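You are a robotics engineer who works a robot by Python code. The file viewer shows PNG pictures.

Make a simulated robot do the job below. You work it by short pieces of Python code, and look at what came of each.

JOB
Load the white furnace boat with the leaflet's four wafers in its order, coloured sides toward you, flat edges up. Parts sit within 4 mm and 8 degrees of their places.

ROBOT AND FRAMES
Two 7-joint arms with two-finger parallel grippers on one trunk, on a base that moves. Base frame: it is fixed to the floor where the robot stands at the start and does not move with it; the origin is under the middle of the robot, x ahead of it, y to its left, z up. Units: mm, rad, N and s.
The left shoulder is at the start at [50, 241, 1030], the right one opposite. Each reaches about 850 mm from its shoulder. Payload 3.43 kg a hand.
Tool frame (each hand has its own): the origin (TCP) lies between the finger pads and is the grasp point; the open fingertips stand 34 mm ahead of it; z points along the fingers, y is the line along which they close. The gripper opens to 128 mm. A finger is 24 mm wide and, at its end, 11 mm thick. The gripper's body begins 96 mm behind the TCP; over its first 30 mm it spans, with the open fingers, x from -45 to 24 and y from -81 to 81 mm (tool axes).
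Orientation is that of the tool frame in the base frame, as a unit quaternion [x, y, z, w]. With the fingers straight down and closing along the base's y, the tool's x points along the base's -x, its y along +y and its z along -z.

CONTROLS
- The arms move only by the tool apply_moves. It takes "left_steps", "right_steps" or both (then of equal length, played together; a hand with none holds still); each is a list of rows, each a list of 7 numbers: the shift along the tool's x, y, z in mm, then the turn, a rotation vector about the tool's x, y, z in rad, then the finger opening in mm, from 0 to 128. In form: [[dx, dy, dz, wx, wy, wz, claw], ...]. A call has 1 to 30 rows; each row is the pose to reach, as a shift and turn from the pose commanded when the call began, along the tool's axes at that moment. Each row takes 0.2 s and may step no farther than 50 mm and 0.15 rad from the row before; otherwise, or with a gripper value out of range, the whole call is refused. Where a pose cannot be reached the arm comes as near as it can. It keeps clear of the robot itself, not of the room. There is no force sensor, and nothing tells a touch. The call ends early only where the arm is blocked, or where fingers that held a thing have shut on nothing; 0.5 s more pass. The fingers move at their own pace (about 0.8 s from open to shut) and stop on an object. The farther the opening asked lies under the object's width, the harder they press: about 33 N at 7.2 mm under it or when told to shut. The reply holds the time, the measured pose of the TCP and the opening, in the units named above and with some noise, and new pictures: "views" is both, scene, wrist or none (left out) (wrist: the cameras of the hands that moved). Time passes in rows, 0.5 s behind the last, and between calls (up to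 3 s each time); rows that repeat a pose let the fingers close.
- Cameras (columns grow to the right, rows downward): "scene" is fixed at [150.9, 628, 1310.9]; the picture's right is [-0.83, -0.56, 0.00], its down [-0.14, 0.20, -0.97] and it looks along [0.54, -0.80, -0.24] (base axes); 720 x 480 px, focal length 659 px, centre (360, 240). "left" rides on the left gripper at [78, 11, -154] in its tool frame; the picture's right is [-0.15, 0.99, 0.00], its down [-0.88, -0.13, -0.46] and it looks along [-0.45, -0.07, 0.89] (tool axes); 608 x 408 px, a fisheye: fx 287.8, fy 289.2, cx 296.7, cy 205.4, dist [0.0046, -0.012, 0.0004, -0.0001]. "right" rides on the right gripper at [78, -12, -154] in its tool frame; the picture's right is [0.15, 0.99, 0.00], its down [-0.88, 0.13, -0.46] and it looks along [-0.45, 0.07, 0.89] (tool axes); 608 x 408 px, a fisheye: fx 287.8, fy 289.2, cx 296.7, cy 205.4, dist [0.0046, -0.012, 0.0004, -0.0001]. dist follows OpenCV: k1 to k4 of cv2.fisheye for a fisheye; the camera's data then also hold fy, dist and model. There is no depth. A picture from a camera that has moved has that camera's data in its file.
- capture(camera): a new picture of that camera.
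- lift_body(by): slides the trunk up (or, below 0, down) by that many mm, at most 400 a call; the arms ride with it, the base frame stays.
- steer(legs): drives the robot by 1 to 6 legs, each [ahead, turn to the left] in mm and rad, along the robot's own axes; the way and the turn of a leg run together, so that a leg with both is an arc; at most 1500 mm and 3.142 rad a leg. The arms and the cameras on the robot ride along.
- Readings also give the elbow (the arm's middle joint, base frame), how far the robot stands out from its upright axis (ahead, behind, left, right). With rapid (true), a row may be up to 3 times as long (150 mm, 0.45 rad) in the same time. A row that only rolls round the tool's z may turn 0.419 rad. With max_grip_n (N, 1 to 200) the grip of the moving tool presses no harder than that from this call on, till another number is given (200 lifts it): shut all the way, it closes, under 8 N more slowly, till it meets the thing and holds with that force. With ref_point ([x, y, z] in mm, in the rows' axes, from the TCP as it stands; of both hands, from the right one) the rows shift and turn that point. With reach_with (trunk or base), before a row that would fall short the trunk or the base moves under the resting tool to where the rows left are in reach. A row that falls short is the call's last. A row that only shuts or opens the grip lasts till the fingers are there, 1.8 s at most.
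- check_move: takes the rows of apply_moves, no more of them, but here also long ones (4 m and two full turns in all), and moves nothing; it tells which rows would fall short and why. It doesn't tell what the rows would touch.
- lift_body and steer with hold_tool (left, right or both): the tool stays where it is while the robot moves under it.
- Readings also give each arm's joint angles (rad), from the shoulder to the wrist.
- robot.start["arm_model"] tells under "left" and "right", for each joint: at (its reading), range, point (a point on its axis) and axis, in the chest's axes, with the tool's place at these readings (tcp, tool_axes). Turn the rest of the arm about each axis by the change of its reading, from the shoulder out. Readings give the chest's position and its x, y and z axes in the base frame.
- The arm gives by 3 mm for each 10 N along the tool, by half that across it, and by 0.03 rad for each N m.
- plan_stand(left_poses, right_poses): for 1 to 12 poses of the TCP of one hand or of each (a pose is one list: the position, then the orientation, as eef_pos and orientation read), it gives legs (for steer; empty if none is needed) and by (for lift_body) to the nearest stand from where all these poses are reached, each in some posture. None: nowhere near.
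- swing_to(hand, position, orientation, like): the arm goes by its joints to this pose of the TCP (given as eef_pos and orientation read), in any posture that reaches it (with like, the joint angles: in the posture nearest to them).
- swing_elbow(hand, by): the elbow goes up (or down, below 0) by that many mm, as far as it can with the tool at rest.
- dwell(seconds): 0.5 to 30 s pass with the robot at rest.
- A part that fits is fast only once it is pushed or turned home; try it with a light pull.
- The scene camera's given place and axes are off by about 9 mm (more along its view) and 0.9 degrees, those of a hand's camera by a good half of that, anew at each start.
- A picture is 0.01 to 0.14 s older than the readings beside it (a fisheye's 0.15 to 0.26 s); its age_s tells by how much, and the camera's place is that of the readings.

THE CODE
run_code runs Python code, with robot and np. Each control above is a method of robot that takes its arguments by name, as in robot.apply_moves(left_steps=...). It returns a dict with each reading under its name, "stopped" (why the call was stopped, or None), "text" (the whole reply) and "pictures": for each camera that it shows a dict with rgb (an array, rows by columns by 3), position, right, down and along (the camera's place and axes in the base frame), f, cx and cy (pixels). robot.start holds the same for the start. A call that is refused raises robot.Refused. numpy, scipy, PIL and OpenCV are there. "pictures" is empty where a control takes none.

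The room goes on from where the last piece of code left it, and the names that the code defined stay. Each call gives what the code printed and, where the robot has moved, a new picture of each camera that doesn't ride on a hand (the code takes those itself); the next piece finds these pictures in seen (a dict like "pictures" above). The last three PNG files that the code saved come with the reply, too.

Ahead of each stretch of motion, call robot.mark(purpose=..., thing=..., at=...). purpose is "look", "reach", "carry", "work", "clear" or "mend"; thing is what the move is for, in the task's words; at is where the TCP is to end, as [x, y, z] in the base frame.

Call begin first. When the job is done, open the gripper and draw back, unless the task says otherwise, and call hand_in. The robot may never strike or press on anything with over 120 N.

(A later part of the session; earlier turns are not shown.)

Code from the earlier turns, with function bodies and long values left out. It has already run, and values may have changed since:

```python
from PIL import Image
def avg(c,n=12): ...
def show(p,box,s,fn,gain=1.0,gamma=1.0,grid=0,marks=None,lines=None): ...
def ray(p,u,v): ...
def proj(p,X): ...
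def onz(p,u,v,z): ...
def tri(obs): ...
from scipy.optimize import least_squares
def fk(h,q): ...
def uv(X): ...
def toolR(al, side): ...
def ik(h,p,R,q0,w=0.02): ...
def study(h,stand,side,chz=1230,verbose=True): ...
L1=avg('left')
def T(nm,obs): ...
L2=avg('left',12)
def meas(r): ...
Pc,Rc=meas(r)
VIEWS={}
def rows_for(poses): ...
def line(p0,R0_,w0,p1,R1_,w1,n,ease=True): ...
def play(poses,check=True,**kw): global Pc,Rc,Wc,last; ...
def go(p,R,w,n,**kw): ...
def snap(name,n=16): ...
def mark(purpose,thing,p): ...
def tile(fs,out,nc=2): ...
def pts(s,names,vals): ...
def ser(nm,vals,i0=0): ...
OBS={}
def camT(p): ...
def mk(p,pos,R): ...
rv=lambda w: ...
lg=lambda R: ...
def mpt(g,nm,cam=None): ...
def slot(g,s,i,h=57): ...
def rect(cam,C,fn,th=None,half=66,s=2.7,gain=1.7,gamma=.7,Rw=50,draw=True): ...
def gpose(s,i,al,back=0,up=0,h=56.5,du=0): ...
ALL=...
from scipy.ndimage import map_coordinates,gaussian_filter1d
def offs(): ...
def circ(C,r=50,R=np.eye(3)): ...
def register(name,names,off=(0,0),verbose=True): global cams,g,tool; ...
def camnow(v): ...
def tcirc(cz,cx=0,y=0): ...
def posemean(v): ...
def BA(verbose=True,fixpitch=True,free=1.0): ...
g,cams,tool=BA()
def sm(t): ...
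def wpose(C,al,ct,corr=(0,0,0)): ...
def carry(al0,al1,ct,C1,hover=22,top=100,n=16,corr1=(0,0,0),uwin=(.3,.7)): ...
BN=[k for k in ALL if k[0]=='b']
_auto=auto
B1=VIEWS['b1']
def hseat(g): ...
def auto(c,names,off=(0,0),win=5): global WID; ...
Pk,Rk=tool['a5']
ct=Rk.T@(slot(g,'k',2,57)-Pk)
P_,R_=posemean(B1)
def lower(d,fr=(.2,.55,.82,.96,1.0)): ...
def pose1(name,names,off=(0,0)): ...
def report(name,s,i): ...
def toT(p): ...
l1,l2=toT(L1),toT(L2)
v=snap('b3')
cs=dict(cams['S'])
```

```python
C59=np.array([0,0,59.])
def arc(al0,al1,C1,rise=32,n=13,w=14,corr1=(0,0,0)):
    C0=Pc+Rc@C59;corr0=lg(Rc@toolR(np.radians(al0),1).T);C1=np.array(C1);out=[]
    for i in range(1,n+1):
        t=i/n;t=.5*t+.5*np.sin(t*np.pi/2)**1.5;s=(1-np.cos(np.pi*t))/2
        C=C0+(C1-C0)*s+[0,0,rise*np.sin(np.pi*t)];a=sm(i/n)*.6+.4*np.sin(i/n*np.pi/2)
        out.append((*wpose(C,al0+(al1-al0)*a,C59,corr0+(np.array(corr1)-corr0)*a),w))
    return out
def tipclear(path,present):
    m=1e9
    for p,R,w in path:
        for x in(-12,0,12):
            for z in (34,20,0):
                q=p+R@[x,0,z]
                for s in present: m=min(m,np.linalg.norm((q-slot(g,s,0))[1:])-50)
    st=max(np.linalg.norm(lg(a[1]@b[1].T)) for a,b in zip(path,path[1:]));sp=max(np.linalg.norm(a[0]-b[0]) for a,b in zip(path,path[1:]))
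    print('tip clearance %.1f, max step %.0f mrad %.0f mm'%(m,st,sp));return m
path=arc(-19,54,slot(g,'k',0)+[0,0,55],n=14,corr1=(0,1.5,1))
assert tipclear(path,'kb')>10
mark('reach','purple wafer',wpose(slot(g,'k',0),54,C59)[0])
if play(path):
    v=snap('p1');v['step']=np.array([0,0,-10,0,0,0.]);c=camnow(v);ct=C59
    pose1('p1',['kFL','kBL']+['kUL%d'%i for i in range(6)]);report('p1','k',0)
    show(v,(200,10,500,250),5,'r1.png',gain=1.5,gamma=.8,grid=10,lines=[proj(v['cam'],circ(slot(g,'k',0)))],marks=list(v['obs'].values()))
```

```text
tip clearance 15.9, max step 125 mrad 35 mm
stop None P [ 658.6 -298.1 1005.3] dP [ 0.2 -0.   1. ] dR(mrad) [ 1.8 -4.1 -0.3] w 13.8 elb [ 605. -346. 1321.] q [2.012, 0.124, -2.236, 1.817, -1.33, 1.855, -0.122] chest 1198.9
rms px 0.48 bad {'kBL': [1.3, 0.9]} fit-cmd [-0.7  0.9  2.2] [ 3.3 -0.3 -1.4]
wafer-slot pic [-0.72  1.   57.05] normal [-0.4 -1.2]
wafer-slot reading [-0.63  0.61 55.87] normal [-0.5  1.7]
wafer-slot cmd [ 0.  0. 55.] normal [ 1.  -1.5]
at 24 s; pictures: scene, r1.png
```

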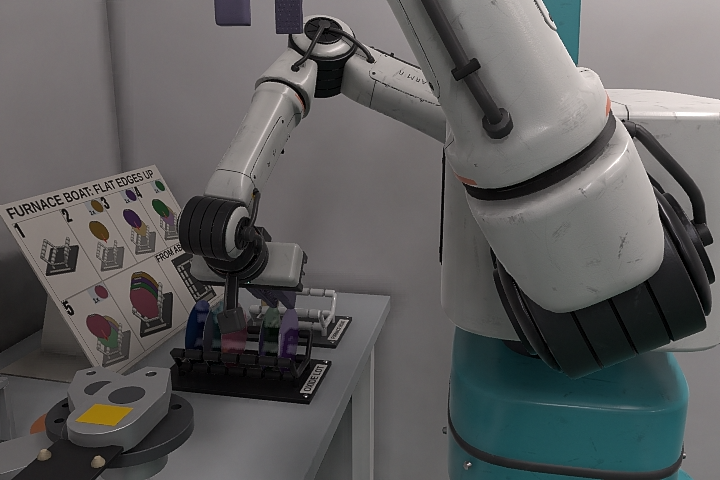

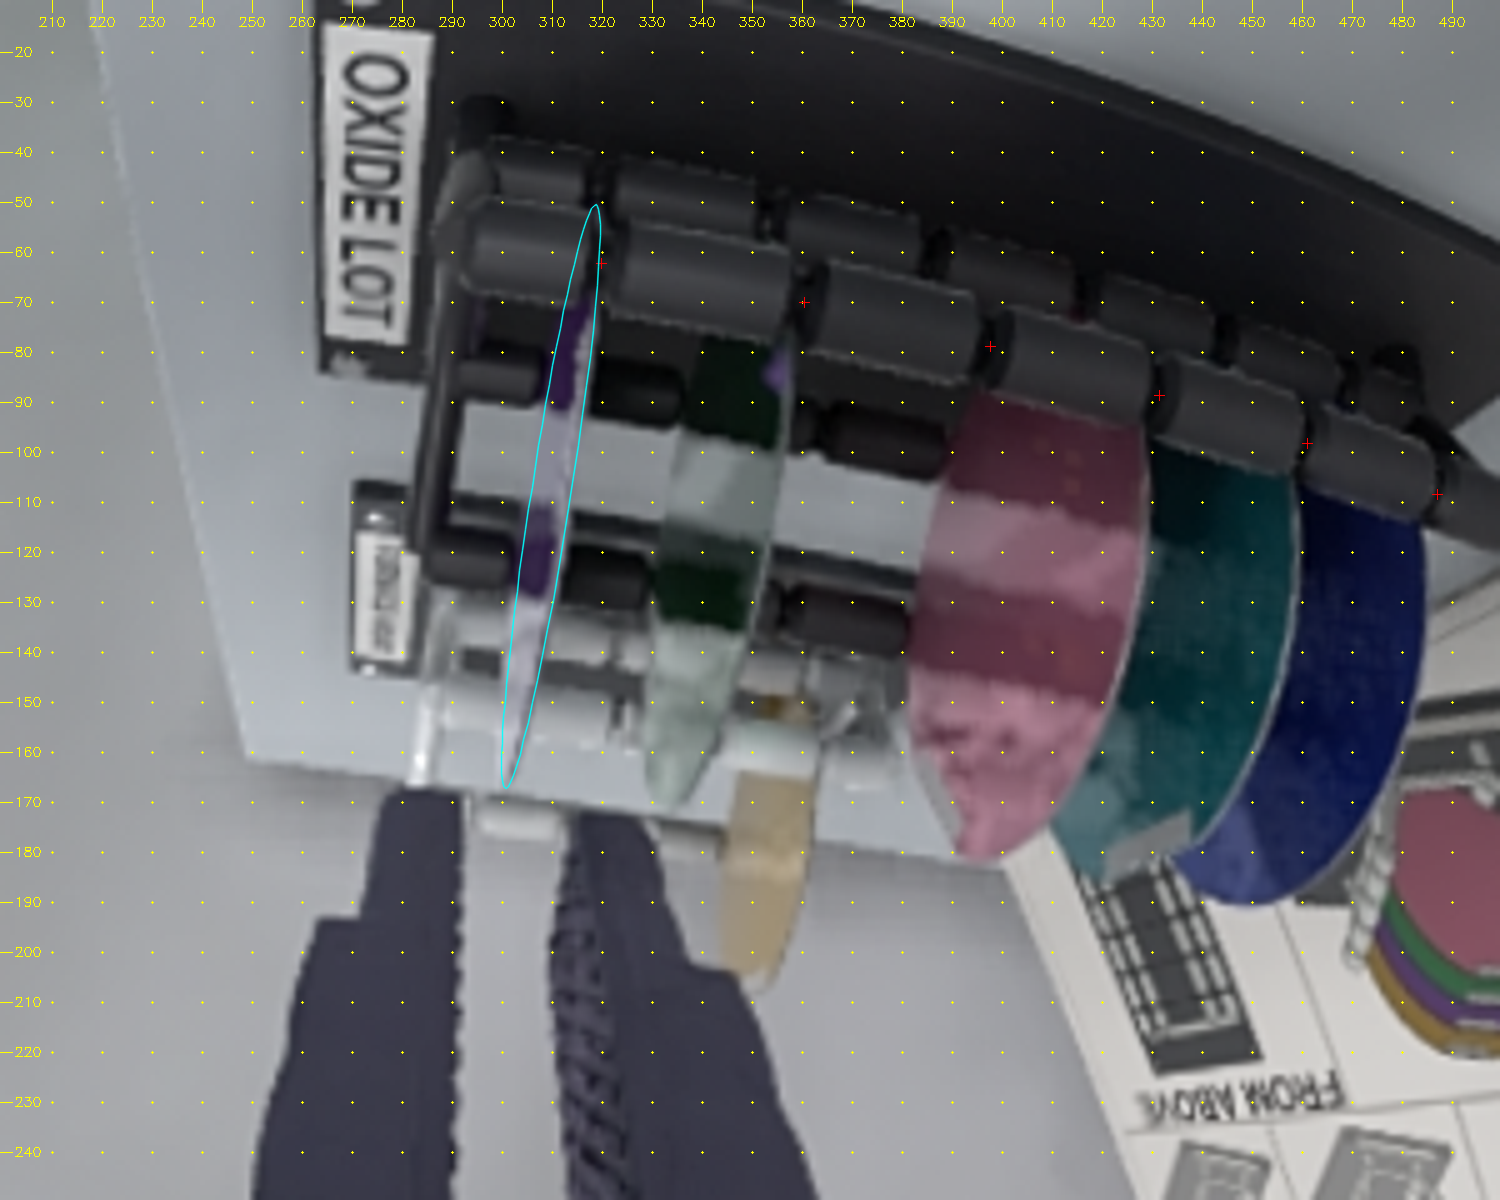

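```python
def grab(d):
    d=np.array(d,float);return play([(Pc+d*f_,Rc,14) for f_ in (.17,.52,.83,.97,1)]+[(Pc+d,Rc,0)])
grab([0.4,-0.6,-55.6]);v=snap('p2')
P_,R_=pose1('p2',['kFL','kFR']+['kUL%d'%i for i in range(6)]);report('p2','k',0)
ct=R_.T@(slot(g,'k',0)-P_);print('ct',ct)
show(v,(200,10,500,250),5,'r1.png',gain=1.5,gamma=.8,grid=10,lines=[proj(v['cam'],circ(slot(g,'k',0)))],marks=list(v['obs'].values()))
```

```text
stop None P [ 657.4 -301.   949.7] dP [-1.4 -2.3  1. ] dR(mrad) [ 2.8 -5.5  0.4] w 1.0 elb [ 617. -333. 1288.] q [1.894, 0.079, -2.309, 1.772, -1.398, 1.773, -0.07] chest 1200.5
rms px 1.42 bad {'kFR': [-1.1, 4.4], 'kUL0': [0.1, -3.0], 'kUL1': [1.0, 0.6]} fit-cmd [-1.5  0.5 -0.2] [ 7.9 -8.5  0.3]
wafer-slot pic [-0.82  0.19 -1.13] normal [1.3 7. ]
wafer-slot reading [-0.53 -2.11 -0.08] normal [0.5 3.9]
wafer-slot cmd [ 0.4 -0.6 -0.6] normal [ 1.  -1.5]
ct [-1.015  0.825 58.487]
at 30 s; pictures: scene, r1.png
```

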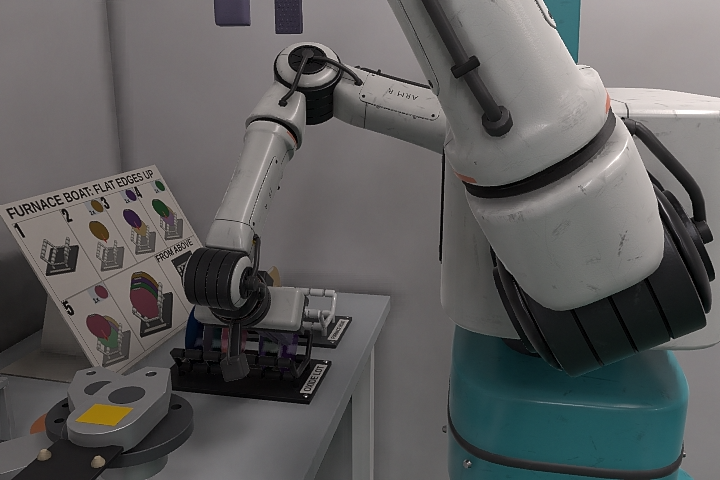

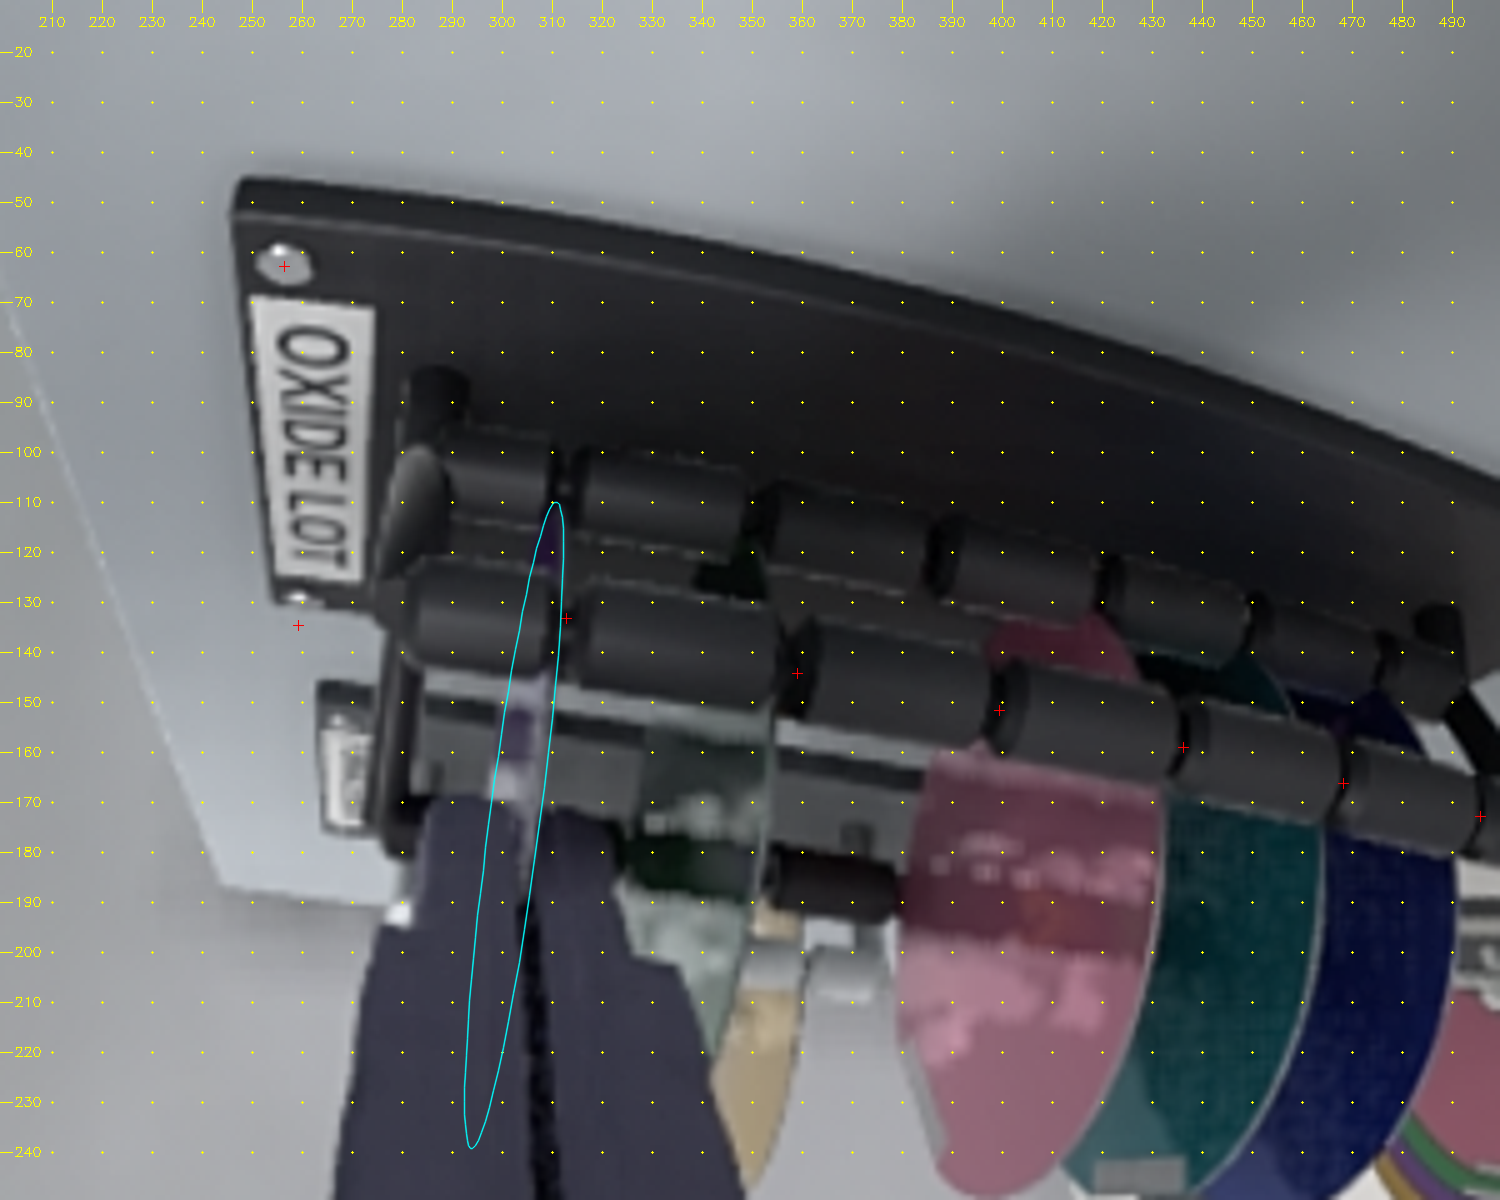

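```python
OBS['p2']={'kFL':(256.3,62.8),'kFR':(259.6,129.5),'bFL':(267.3,153.5),**ser('kUL',[(312.3,136),(358.3,143.6),(399.6,151.5),(436.5,159),(468.3,166.2),(495.8,172.8)]),**ser('kLL',[(312.5,107.3),(351.5,113.8),(387.6,121),(420.5,128.3)])}
OBS['b2']=VIEWS['b2']['obs']
g,cams,tool=BA();offs()
P_,R_=tool['p2'];ct=R_.T@(slot(g,'k',0)-P_);print('ct',ct)
alp=np.degrees(np.arctan2(-R_[1,2],-R_[2,2]));print(alp)
assert np.linalg.norm(ct-C59)<3.5
ct[1]=0;al1=alp-78
path=carry(54,al1,ct,slot(g,'b',2),n=20,corr1=(0,1,-2),uwin=(.2,.7));tipclear(path,'')if 0 else None
print(np.array([[*(p+R@ct),np.degrees(np.arctan2(-R[1,2],-R[2,2]))] for p,R,w in path]).round());tipclear(path,'k')
```

```text
HE [ 0.4 -3.6  3.2 -2.5 -1.8  1. ] sd [0.5 0.4 0.9 2.9 3.  1.9] S [  3.4  -3.5   3.9  18.4   8.7 -16.8] cost 111.3
ku 658.5±0.3, kv -345.7±0.4, kyaw -0.4±1.9, bu 665.1±0.4, bv -536.3±0.4, byaw -3.8±1.9, z 858.7±0.7, pitch 28.0±0.0, kf 41.9±0.2, kb 181.9±0.5, kw 56.7±0.2, bf 42.0±0.2, bb 126.2±0.3, bw 57.3±0.2, uw 52.3±0.1, uh 46.4±0.2, lw 30.4±0.1, lh 14.2±0.2, tw 11.5±0.1, tz 33.2±0.8, rr 5.9±0.3, df 1.0±2.7, dfy -1.3±1.4, dcx -0.0±0.8, dcy -0.3±0.8, dk -3.7±3.5, sdf 3.5±6.5, dw 1.2±0.3
{'prior': 0.75, 'pa00': 0.37, 'pa1': 0.5, 'pa2': 0.72, 'pa3': 0.73, 'pa4': 0.9, 'pa5': 0.43, 'pb1': 0.59, 'pp2': 1.06, 'pb2': 0.55, 'a00': 0.69, 'a1': 0.87, 'a2': 0.91, 'S': 0.94, 'a3': 1.16, 'a4': 0.6, 'a5': 0.58, 'b1': 0.48, 'p2': 0.98, 'b2': 0.51, 'tip': 0.46, 'stip': 0.9}
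a1 fit-cmd [-0.2 -0.2 -0.3] [-0.7 -3.6 -3.9]  meas-cmd [-1.3 -0.4 -0.8] [-2.5 -3.1 -3.4]
a2 fit-cmd [ 0.4 -0.9  0.4] [ 2.   0.2 -0.5]  meas-cmd [-0.4 -0.2  0.7] [1.9 1.5 4. ]
a3 fit-cmd [-1.4 -0.3  2.9] [ 2.2  0.1 -2.7]  meas-cmd [-0.3 -0.6  0.7] [-2.8  0.7 -2.1]
a4 fit-cmd [0.4 2.9 5.7] [-2.8 -0.8 -0.3]  meas-cmd [ 0.7  1.1 -1. ] [-0.6 -2.5 -0.6]
a5 fit-cmd [0.6 0.7 1. ] [-2.3 -1.6 -1.2]  meas-cmd [0.2 0.5 1.5] [-1.5 -1.2 -2.5]
b1 fit-cmd [0. 0. 5.] [-1.3 -1.1  1.8]  meas-cmd [ 0.3 -0.9  0.9] [-0.7 -2.5  1. ]
p2 fit-cmd [-1.3 -0.4  0.2] [ 3.  -6.6  0.3]  meas-cmd [-1.4 -2.3  1. ] [ 2.8 -5.5  0.4]
b2 fit-cmd [-0.  -0.7  2.9] [-1.6 -7.4 -1.2]  meas-cmd [-0.6 -1.5  2.4] [-1.7 -8.   0.1]
ct [-0.726  0.719 57.228]
53.82678543660596
[[ 659. -345.  917.   54.]
 [ 659. -345.  922.   54.]
 [ 659. -345.  930.   54.]
 [ 659. -345.  943.   54.]
 [ 659. -345.  959.   54.]
 [ 659. -349.  978.   53.]
 [ 659. -364.  995.   46.]
 [ 659. -386. 1007.   36.]
 [ 670. -410. 1013.   27.]
 [ 689. -430. 1015.   19.]
 [ 708. -451. 1015.   11.]
 [ 721. -474. 1013.    2.]
 [ 721. -499. 1006.   -8.]
 [ 721. -519.  995.  -16.]
 [ 721. -532.  980.  -22.]
 [ 721. -537.  965.  -24.]
 [ 721. -537.  952.  -24.]
 [ 721. -537.  944.  -24.]
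 [ 721. -537.  939.  -24.]
 [ 721. -537.  938.  -24.]]
tip clearance -25.7, max step 170 mrad 35 mm
at 30 s; pictures: none, as the robot has not moved
```

```python
def carry(al0,al1,ct,C1,hover=22,top=100,n=16,corr1=(0,0,0),uwin=(.3,.7)):
    C0=Pc+Rc@ct;corr0=lg(Rc@toolR(np.radians(al0),1).T);C1=np.array(C1);pts=[]
    for z in np.linspace(0,50,26)[:-1]: pts.append(C0+[0,0,z])
    for t in np.linspace(0,1,101):
        s=(1-np.cos(np.pi*t))/2
        pts.append([C0[0]+(C1[0]-C0[0])*sm((s-uwin[0])/(uwin[1]-uwin[0])),C0[1]+(C1[1]-C0[1])*s,C0[2]+(C1[2]-C0[2])*s+50+(top-50)*np.sin(np.pi*t)])
    for z in np.linspace(50,hover,15)[1:]: pts.append(C1+[0,0,z])
    pts=np.array(pts);dL=np.linalg.norm(np.diff(pts,axis=0),axis=1);L=np.r_[0,np.cumsum(dL)];out=[]
    a=np.r_[0,np.cumsum(dL*sm((L[1:]-15)/40)*sm((L[-1]-L[1:]-8)/35))];pts=np.c_[pts,a/a[-1]]
    for i in range(1,n+1):
        t=i/n;s=.5*sm(t)+.5*(10*t**3-15*t**4+6*t**5);q=[np.interp(s*L[-1],L,pts[:,k]) for k in range(4)]
        out.append((*wpose(q[:3],al0+(al1-al0)*q[3],ct,corr0+(np.array(corr1)-corr0)*q[3]),0))
    return out
path=carry(54,al1,ct,slot(g,'b',2),n=20,top=90,corr1=(0,1,-2),uwin=(.25,.75));tipclear(path,'k')
mark('carry','purple wafer',wpose(slot(g,'b',2),al1,ct)[0])
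if play(path):
    v=snap('p3');v['step']=np.array([0,0,-8,0,0,0.])
    pose1('p3',['bFL','bBL']+['b'+a+str(i) for a in('UL','LL') for i in (0,1,3)]+['bLR0','bLR1','bUR0','bUR1']);report('p3','b',2)
    show(v,(170,70,410,270),6,'r1.png',gain=1.3,gamma=1,grid=10,lines=[proj(cams['T'],tcirc(ct[2],ct[0]))],marks=list(v['obs'].values()))
    cs=dict(cams['S']);cs['rgb']=v['scene']['rgb'];P_,R_=posemean(v)
    Image.fromarray(np.hstack([rect(cs,P_+R_@ct,None,0,s=5),rect(cs,slot(g,'k',1),None,-80,s=5)])).save('s.png')
```

```text
tip clearance -25.7, max step 141 mrad 33 mm
stop None P [ 720.9 -561.   989.5] dP [-0.2 -1.8 -0.7] dR(mrad) [-0.7 -4.3 -2.6] w 0.9 elb [ 423. -619. 1236.] q [1.993, 1.267, -2.136, 1.232, -0.981, 1.496, -1.679] chest 1201.5
rms px 0.4 bad {'bLL3': [-1.5, -0.1]} fit-cmd [-0.8 -1.   3.6] [-1.5 -3.9 -2.3]
wafer-slot pic [-0.51 -1.08 25.59] normal [-4.3  2.9]
wafer-slot reading [ 0.01 -0.31 22.25] normal [-4.3  3.5]
wafer-slot cmd [ 0.  0. 22.] normal [-2. -1.]
at 35 s; pictures: scene, r1.png, s.png
```

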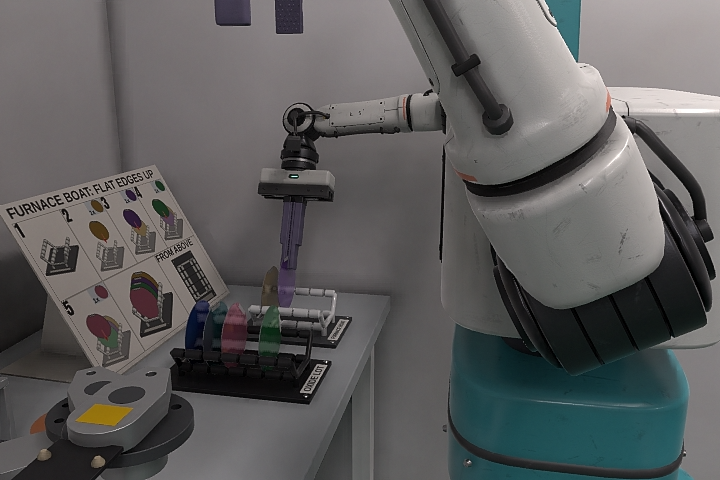

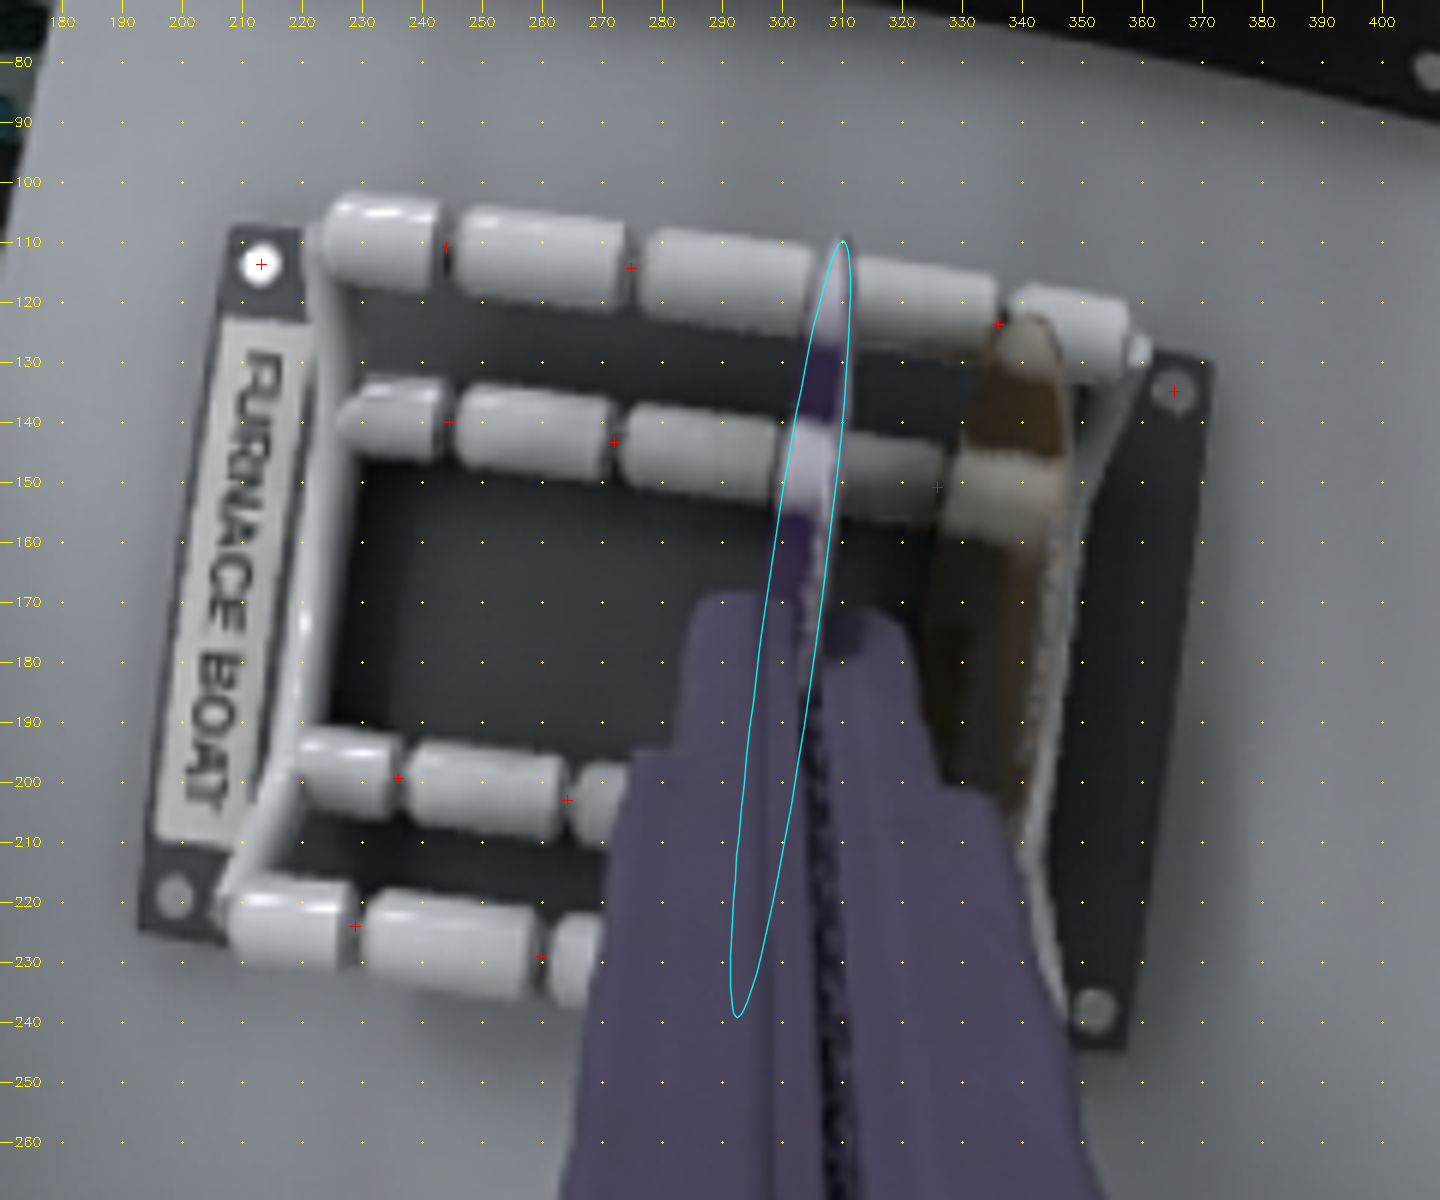

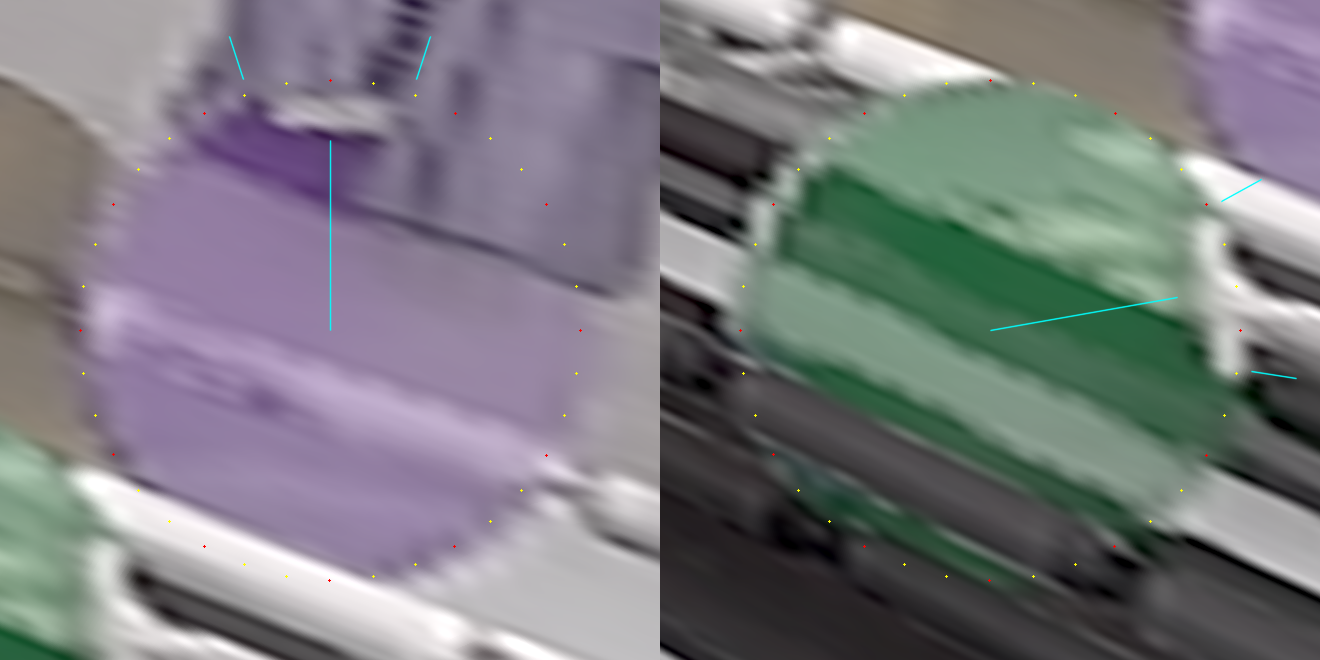

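```python
lower([0.3,0.7,-22.0]);v=snap('p4');v['step']=np.array([0,0,-4,0,0,0.])
NB=['bFL','bBL','bFR','bBR']
pose1('p4',NB+['b'+a+str(i) for a in('UL','LL','LR','UR') for i in (0,1)]);report('p4','b',2)
show(v,(170,70,410,270),6,'r1.png',gain=1.3,gamma=1,grid=10)
```

```text
stop None P [ 722.3 -558.5  969.8] dP [0.9 0.1 1.6] dR(mrad) [-1.2 -7.1 -3.1] w 0.9 elb [ 423. -612. 1235.] q [1.941, 1.267, -2.138, 1.237, -0.974, 1.443, -1.7] chest 1201.4
rms px 0.33 bad {'bUR0': [0.2, -1.2]} fit-cmd [-0.5 -0.7  3.5] [-2.3 -6.4 -3.3]
wafer-slot pic [ 0.21 -0.14  3.47] normal [-5.3  5.4]
wafer-slot reading [0.11 0.87 1.3 ] normal [-5.1  5.7]
wafer-slot cmd [0.3 0.7 0. ] normal [-2. -1.]
at 36 s; pictures: scene, r1.png
```

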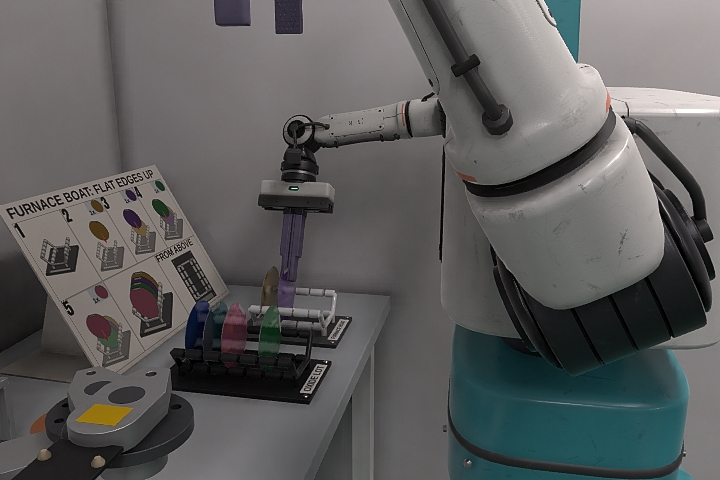

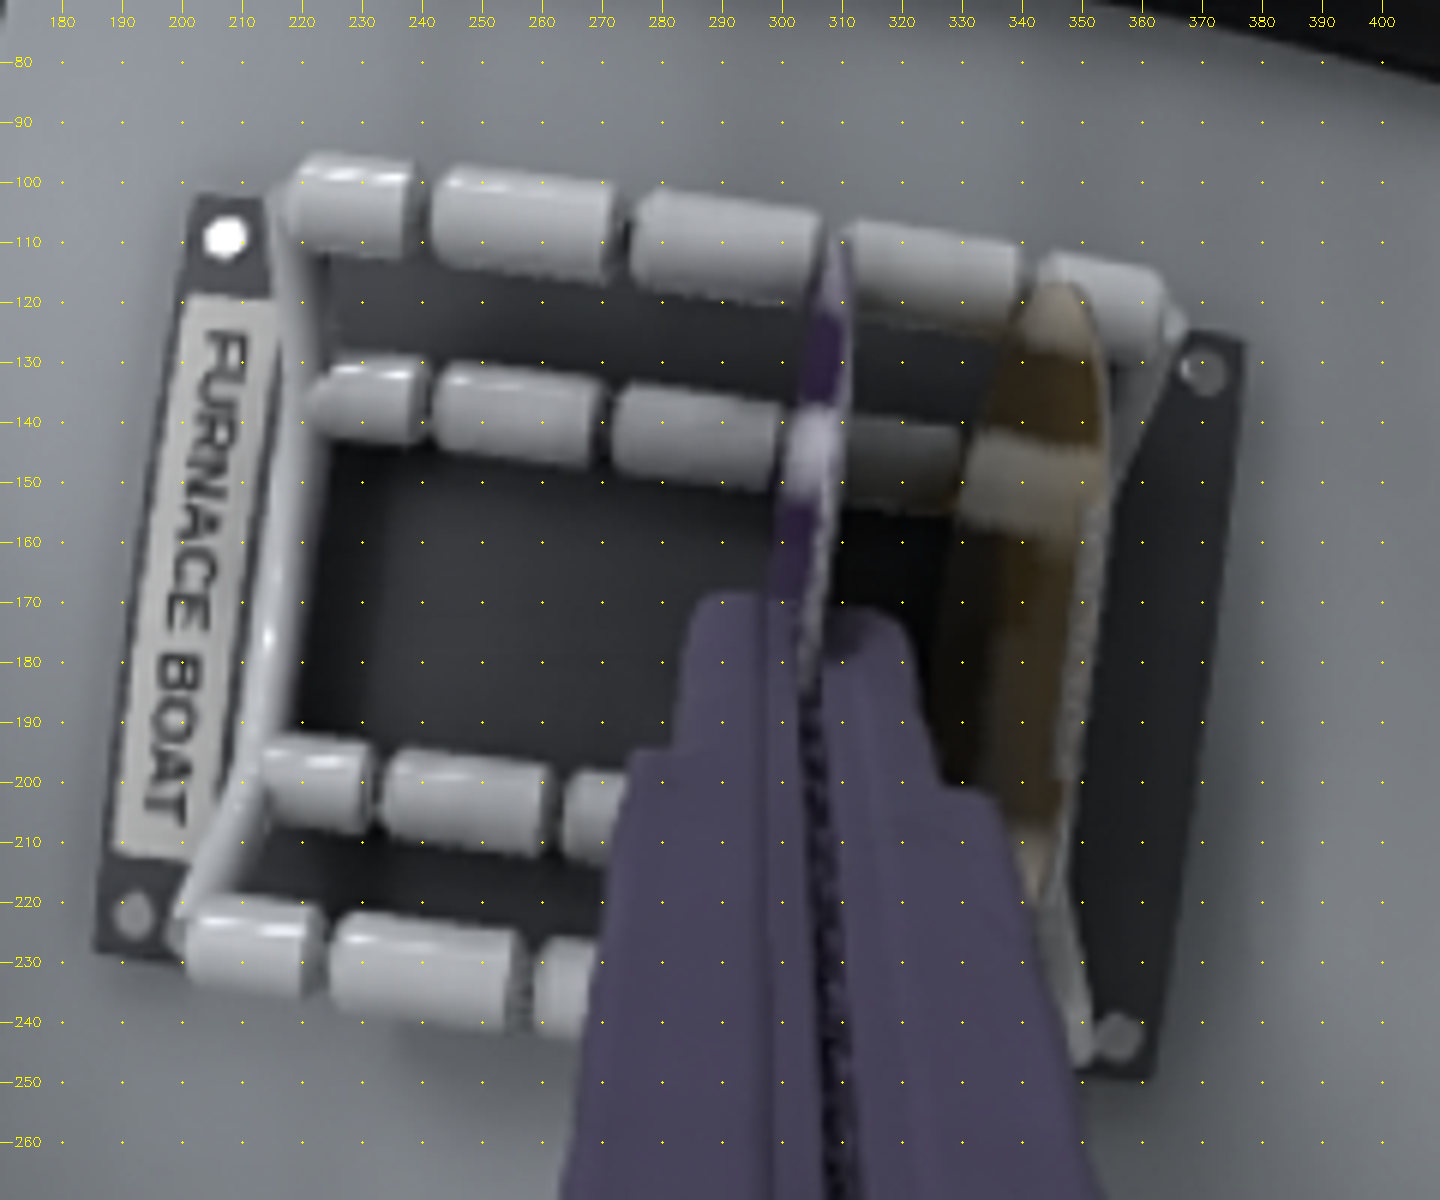

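```python
def release(thing):
    mark('clear',thing,Pc+[0,0,55])
    return play([(Pc,Rc,14)]+[(Pc+[0,0,z],Rc,14) for z in (9,32,55)])
release('purple wafer')
path=arc(al1,-42,slot(g,'k',1)+[0,0,52],n=9,rise=25,corr1=(0,4,1))
assert tipclear(path,'kb')>10
mark('reach','green wafer',wpose(slot(g,'k',1),-42,C59)[0])
if play(path):
    v=snap('g1');v['step']=np.array([0,5,-10,0,0,0.]);ct=C59
    pose1('g1',['kFL','kBL','kFR','kBR']+['kUL%d'%i for i in range(6)]+['kUR0','kLL0','kLR0']);report('g1','k',1)
    show(v,(190,70,470,290),5,'r1.png',gain=1.5,gamma=.8,grid=10,lines=[proj(v['cam'],circ(slot(g,'k',1)))],marks=list(v['obs'].values()))
    cs=dict(cams['S']);cs['rgb']=v['scene']['rgb']
    Image.fromarray(np.hstack([rect(cs,slot(g,'b',i),None,0,s=5) for i in (3,2)])).save('s.png')
```

```text
stop None P [ 721.4 -559.3 1023.7] dP [ 0.  -0.7  0.5] dR(mrad) [-2.3  1.6 -1.3] w 13.7 elb [ 426. -615. 1242.] q [2.03, 1.26, -2.08, 1.216, -1.002, 1.585, -1.641] chest 1201.4
tip clearance 17.6, max step 47 mrad 37 mm
stop None P [ 686.1 -385.2 1012.4] dP [-0.6 -0.1  0.8] dR(mrad) [-1.6 -2.   3.4] w 13.7 elb [ 398. -623. 1217.] q [1.89, 1.365, -1.983, 1.716, -0.799, 1.267, -1.389] chest 1201.4
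rms px 1.17 bad {'kBL': [-1.7, 2.1], 'kBR': [0.1, 1.0], 'kUL0': [-2.0, 1.9], 'kUL1': [-1.6, -0.4], 'kUL2': [1.3, 0.2], 'kUL3': [-2.0, -0.6], 'kUL5': [1.2, 0.0], 'kUR0': [2.3, -1.1], 'kLL0': [-0.1, -1.2]} fit-cmd [ 0.4 -1.   2.2] [-0.9 -3.9  2.5]
wafer-slot pic [ 0.44 -1.02 54.2 ] normal [ 3.5 -0.1]
wafer-slot reading [-0.71  0.06 52.4 ] normal [ 4.1 -1.5]
wafer-slot cmd [ 0.  0. 52.] normal [ 1. -4.]
at 40 s; pictures: scene, r1.png, s.png
```

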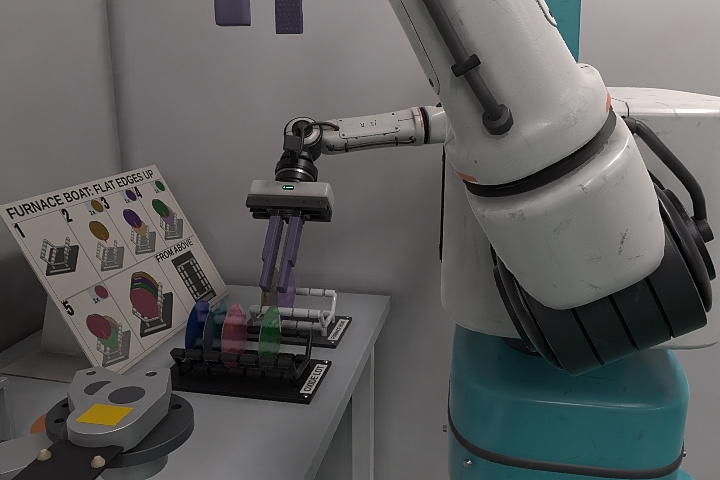

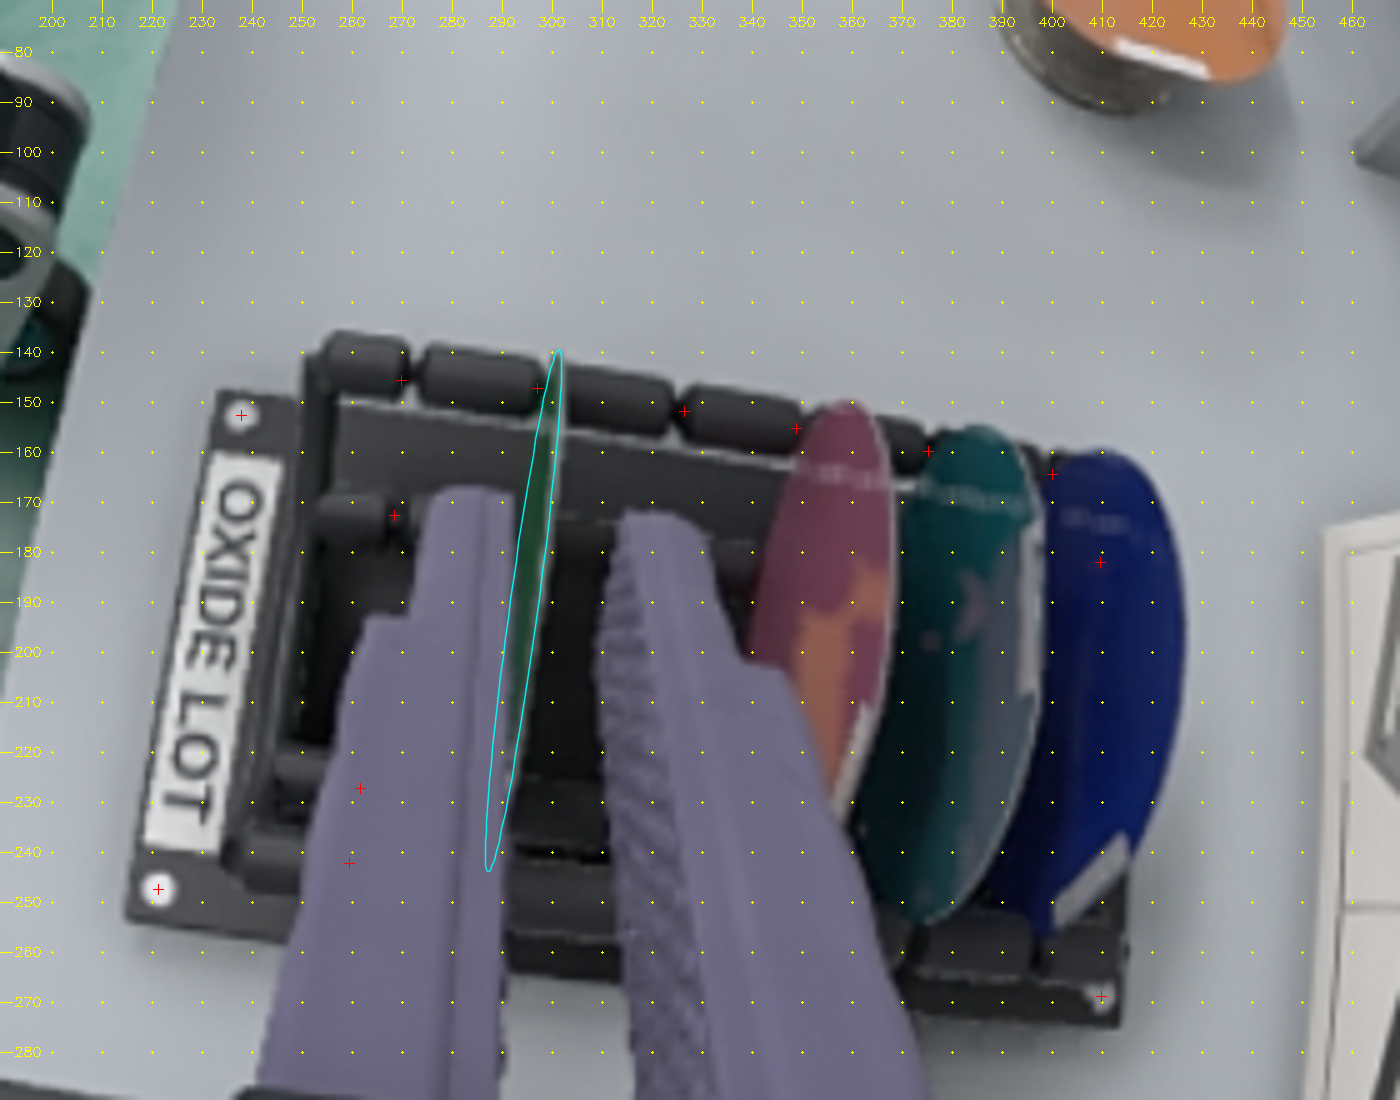

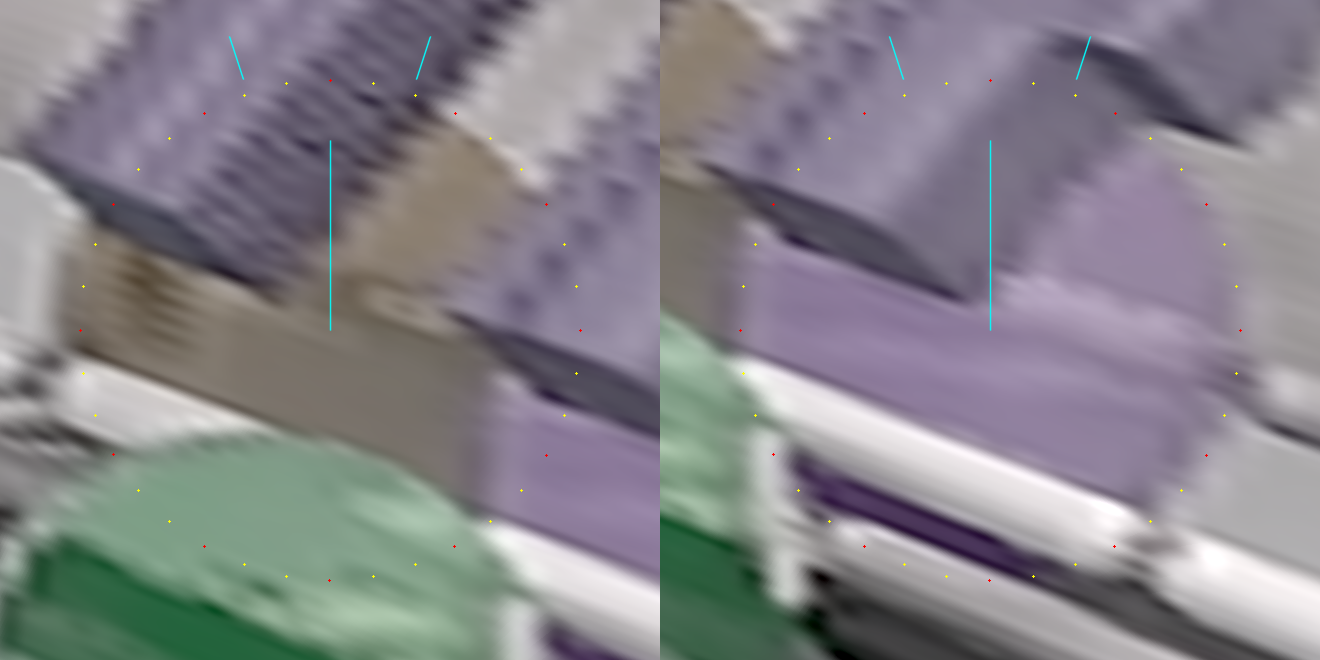

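```python
grab([0,0.3,-52.5]);v=snap('g2')
P_,R_=pose1('g2',['kFL','kFR','kBR']);report('g2','k',1)
ct=R_.T@(slot(g,'k',1)-P_);print('ct',ct)
show(v,(180,60,480,300),5,'r1.png',gain=1.5,gamma=.8,grid=10,lines=[proj(v['cam'],circ(slot(g,'k',1)))],marks=proj(v['cam'],np.array([mpt(g,k,v['cam']['position']) for k in ALL if k[0]=='k'])))
```

```text
stop None P [ 685.4 -386.8  960. ] dP [-1.3 -1.9  0.9] dR(mrad) [-0.1 -0.9  3.8] w 0.9 elb [ 409. -623. 1216.] q [1.847, 1.337, -2.101, 1.695, -0.775, 1.148, -1.501] chest 1200.7
rms px 0.3 bad {} fit-cmd [-0.5 -0.3  0.5] [-0.5 -3.2  5. ]
wafer-slot pic [-0.57 -0.04 -0.03] normal [ 6.  -0.8]
wafer-slot reading [-1.2  -0.67 -0.09] normal [ 4.8 -2.3]
wafer-slot cmd [ 0.   0.3 -0.5] normal [ 1. -4.]
ct [ 0.051  0.572 59.001]
at 47 s; pictures: scene, r1.png
```

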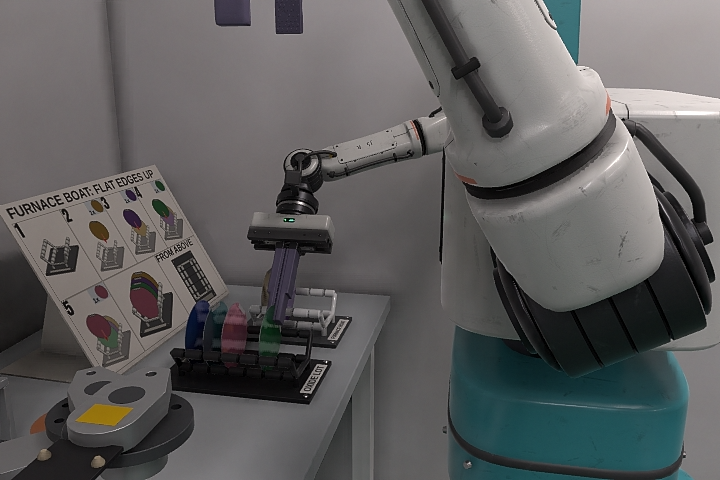

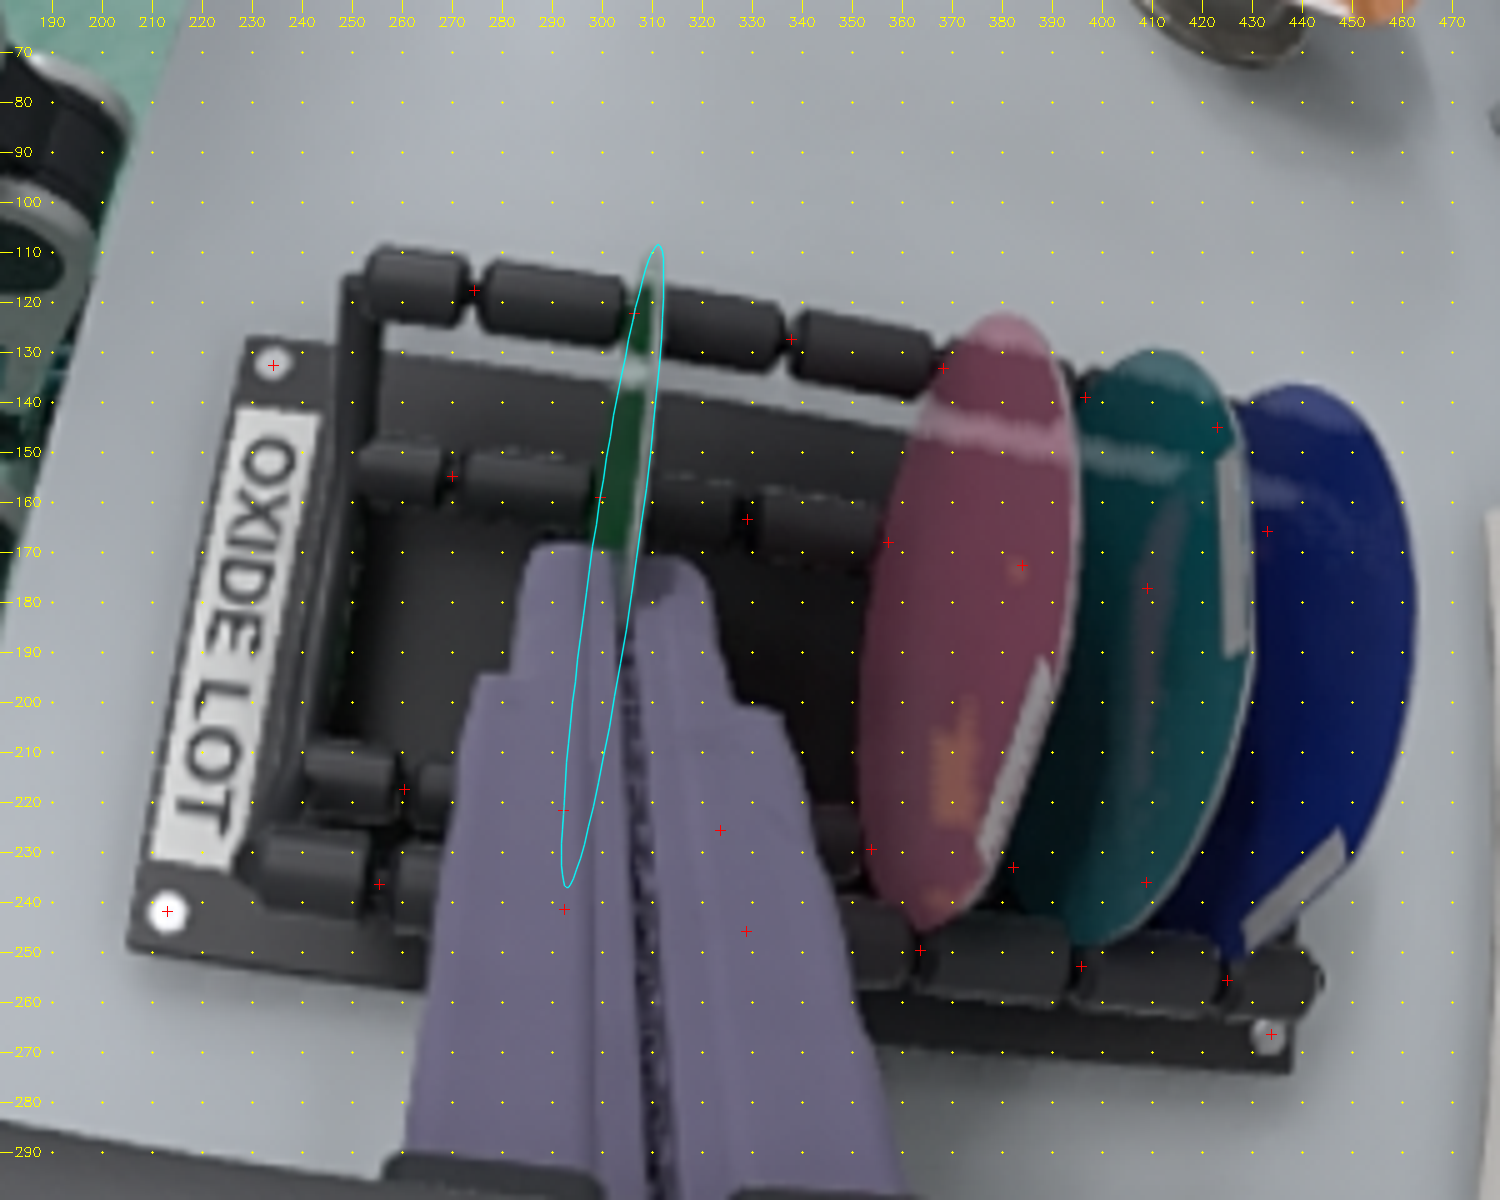

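```python
ct=np.array([0.2,0,59.1]);al1=-42+81.5
path=carry(-42,al1,ct,slot(g,'b',1),n=21,top=85,corr1=(0,4,-3));tipclear(path,'k')
mark('carry','green wafer',wpose(slot(g,'b',1),al1,ct)[0])
if play(path):
    v=snap('g3');v['step']=np.array([0,0,-8,0,0,0.])
    pose1('g3',['bFL','bBL','bUL0','bUL2','bUL3']);report('g3','b',1)
    show(v,(200,40,440,240),6,'r1.png',gain=1.3,gamma=1,grid=10,lines=[proj(cams['T'],tcirc(ct[2],ct[0]))],marks=proj(v['cam'],np.array([mpt(g,k,v['cam']['position']) for k in BN])))
    cs=dict(cams['S']);cs['rgb']=v['scene']['rgb'];P_,R_=posemean(v)
    Image.fromarray(np.hstack([rect(cs,P_+R_@ct,None,0,s=5),rect(VIEWS['g2']['cam'],slot(g,'k',3),None,-46,s=5)])).save('s.png')
```

```text
tip clearance -24.7, max step 144 mrad 19 mm
stop None P [ 692.6 -499.4  985.3] dP [-0.8 -0.4  1.8] dR(mrad) [ 5.   1.  -3.3] w 1.0 elb [ 511. -555. 1287.] q [2.061, 0.888, -2.302, 1.937, -1.792, 1.719, -0.606] chest 1200.1
rms px 0.25 bad {} fit-cmd [-1.6  0.1  1.4] [ 4.7  1.4 -4.2]
wafer-slot pic [-1.78  0.33 23.19] normal [-7.2 -5.4]
wafer-slot reading [-1.25 -0.07 23.08] normal [-6.8 -4.9]
wafer-slot cmd [ 0.  0. 22.] normal [-3. -4.]
at 51 s; pictures: scene, r1.png, s.png
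```

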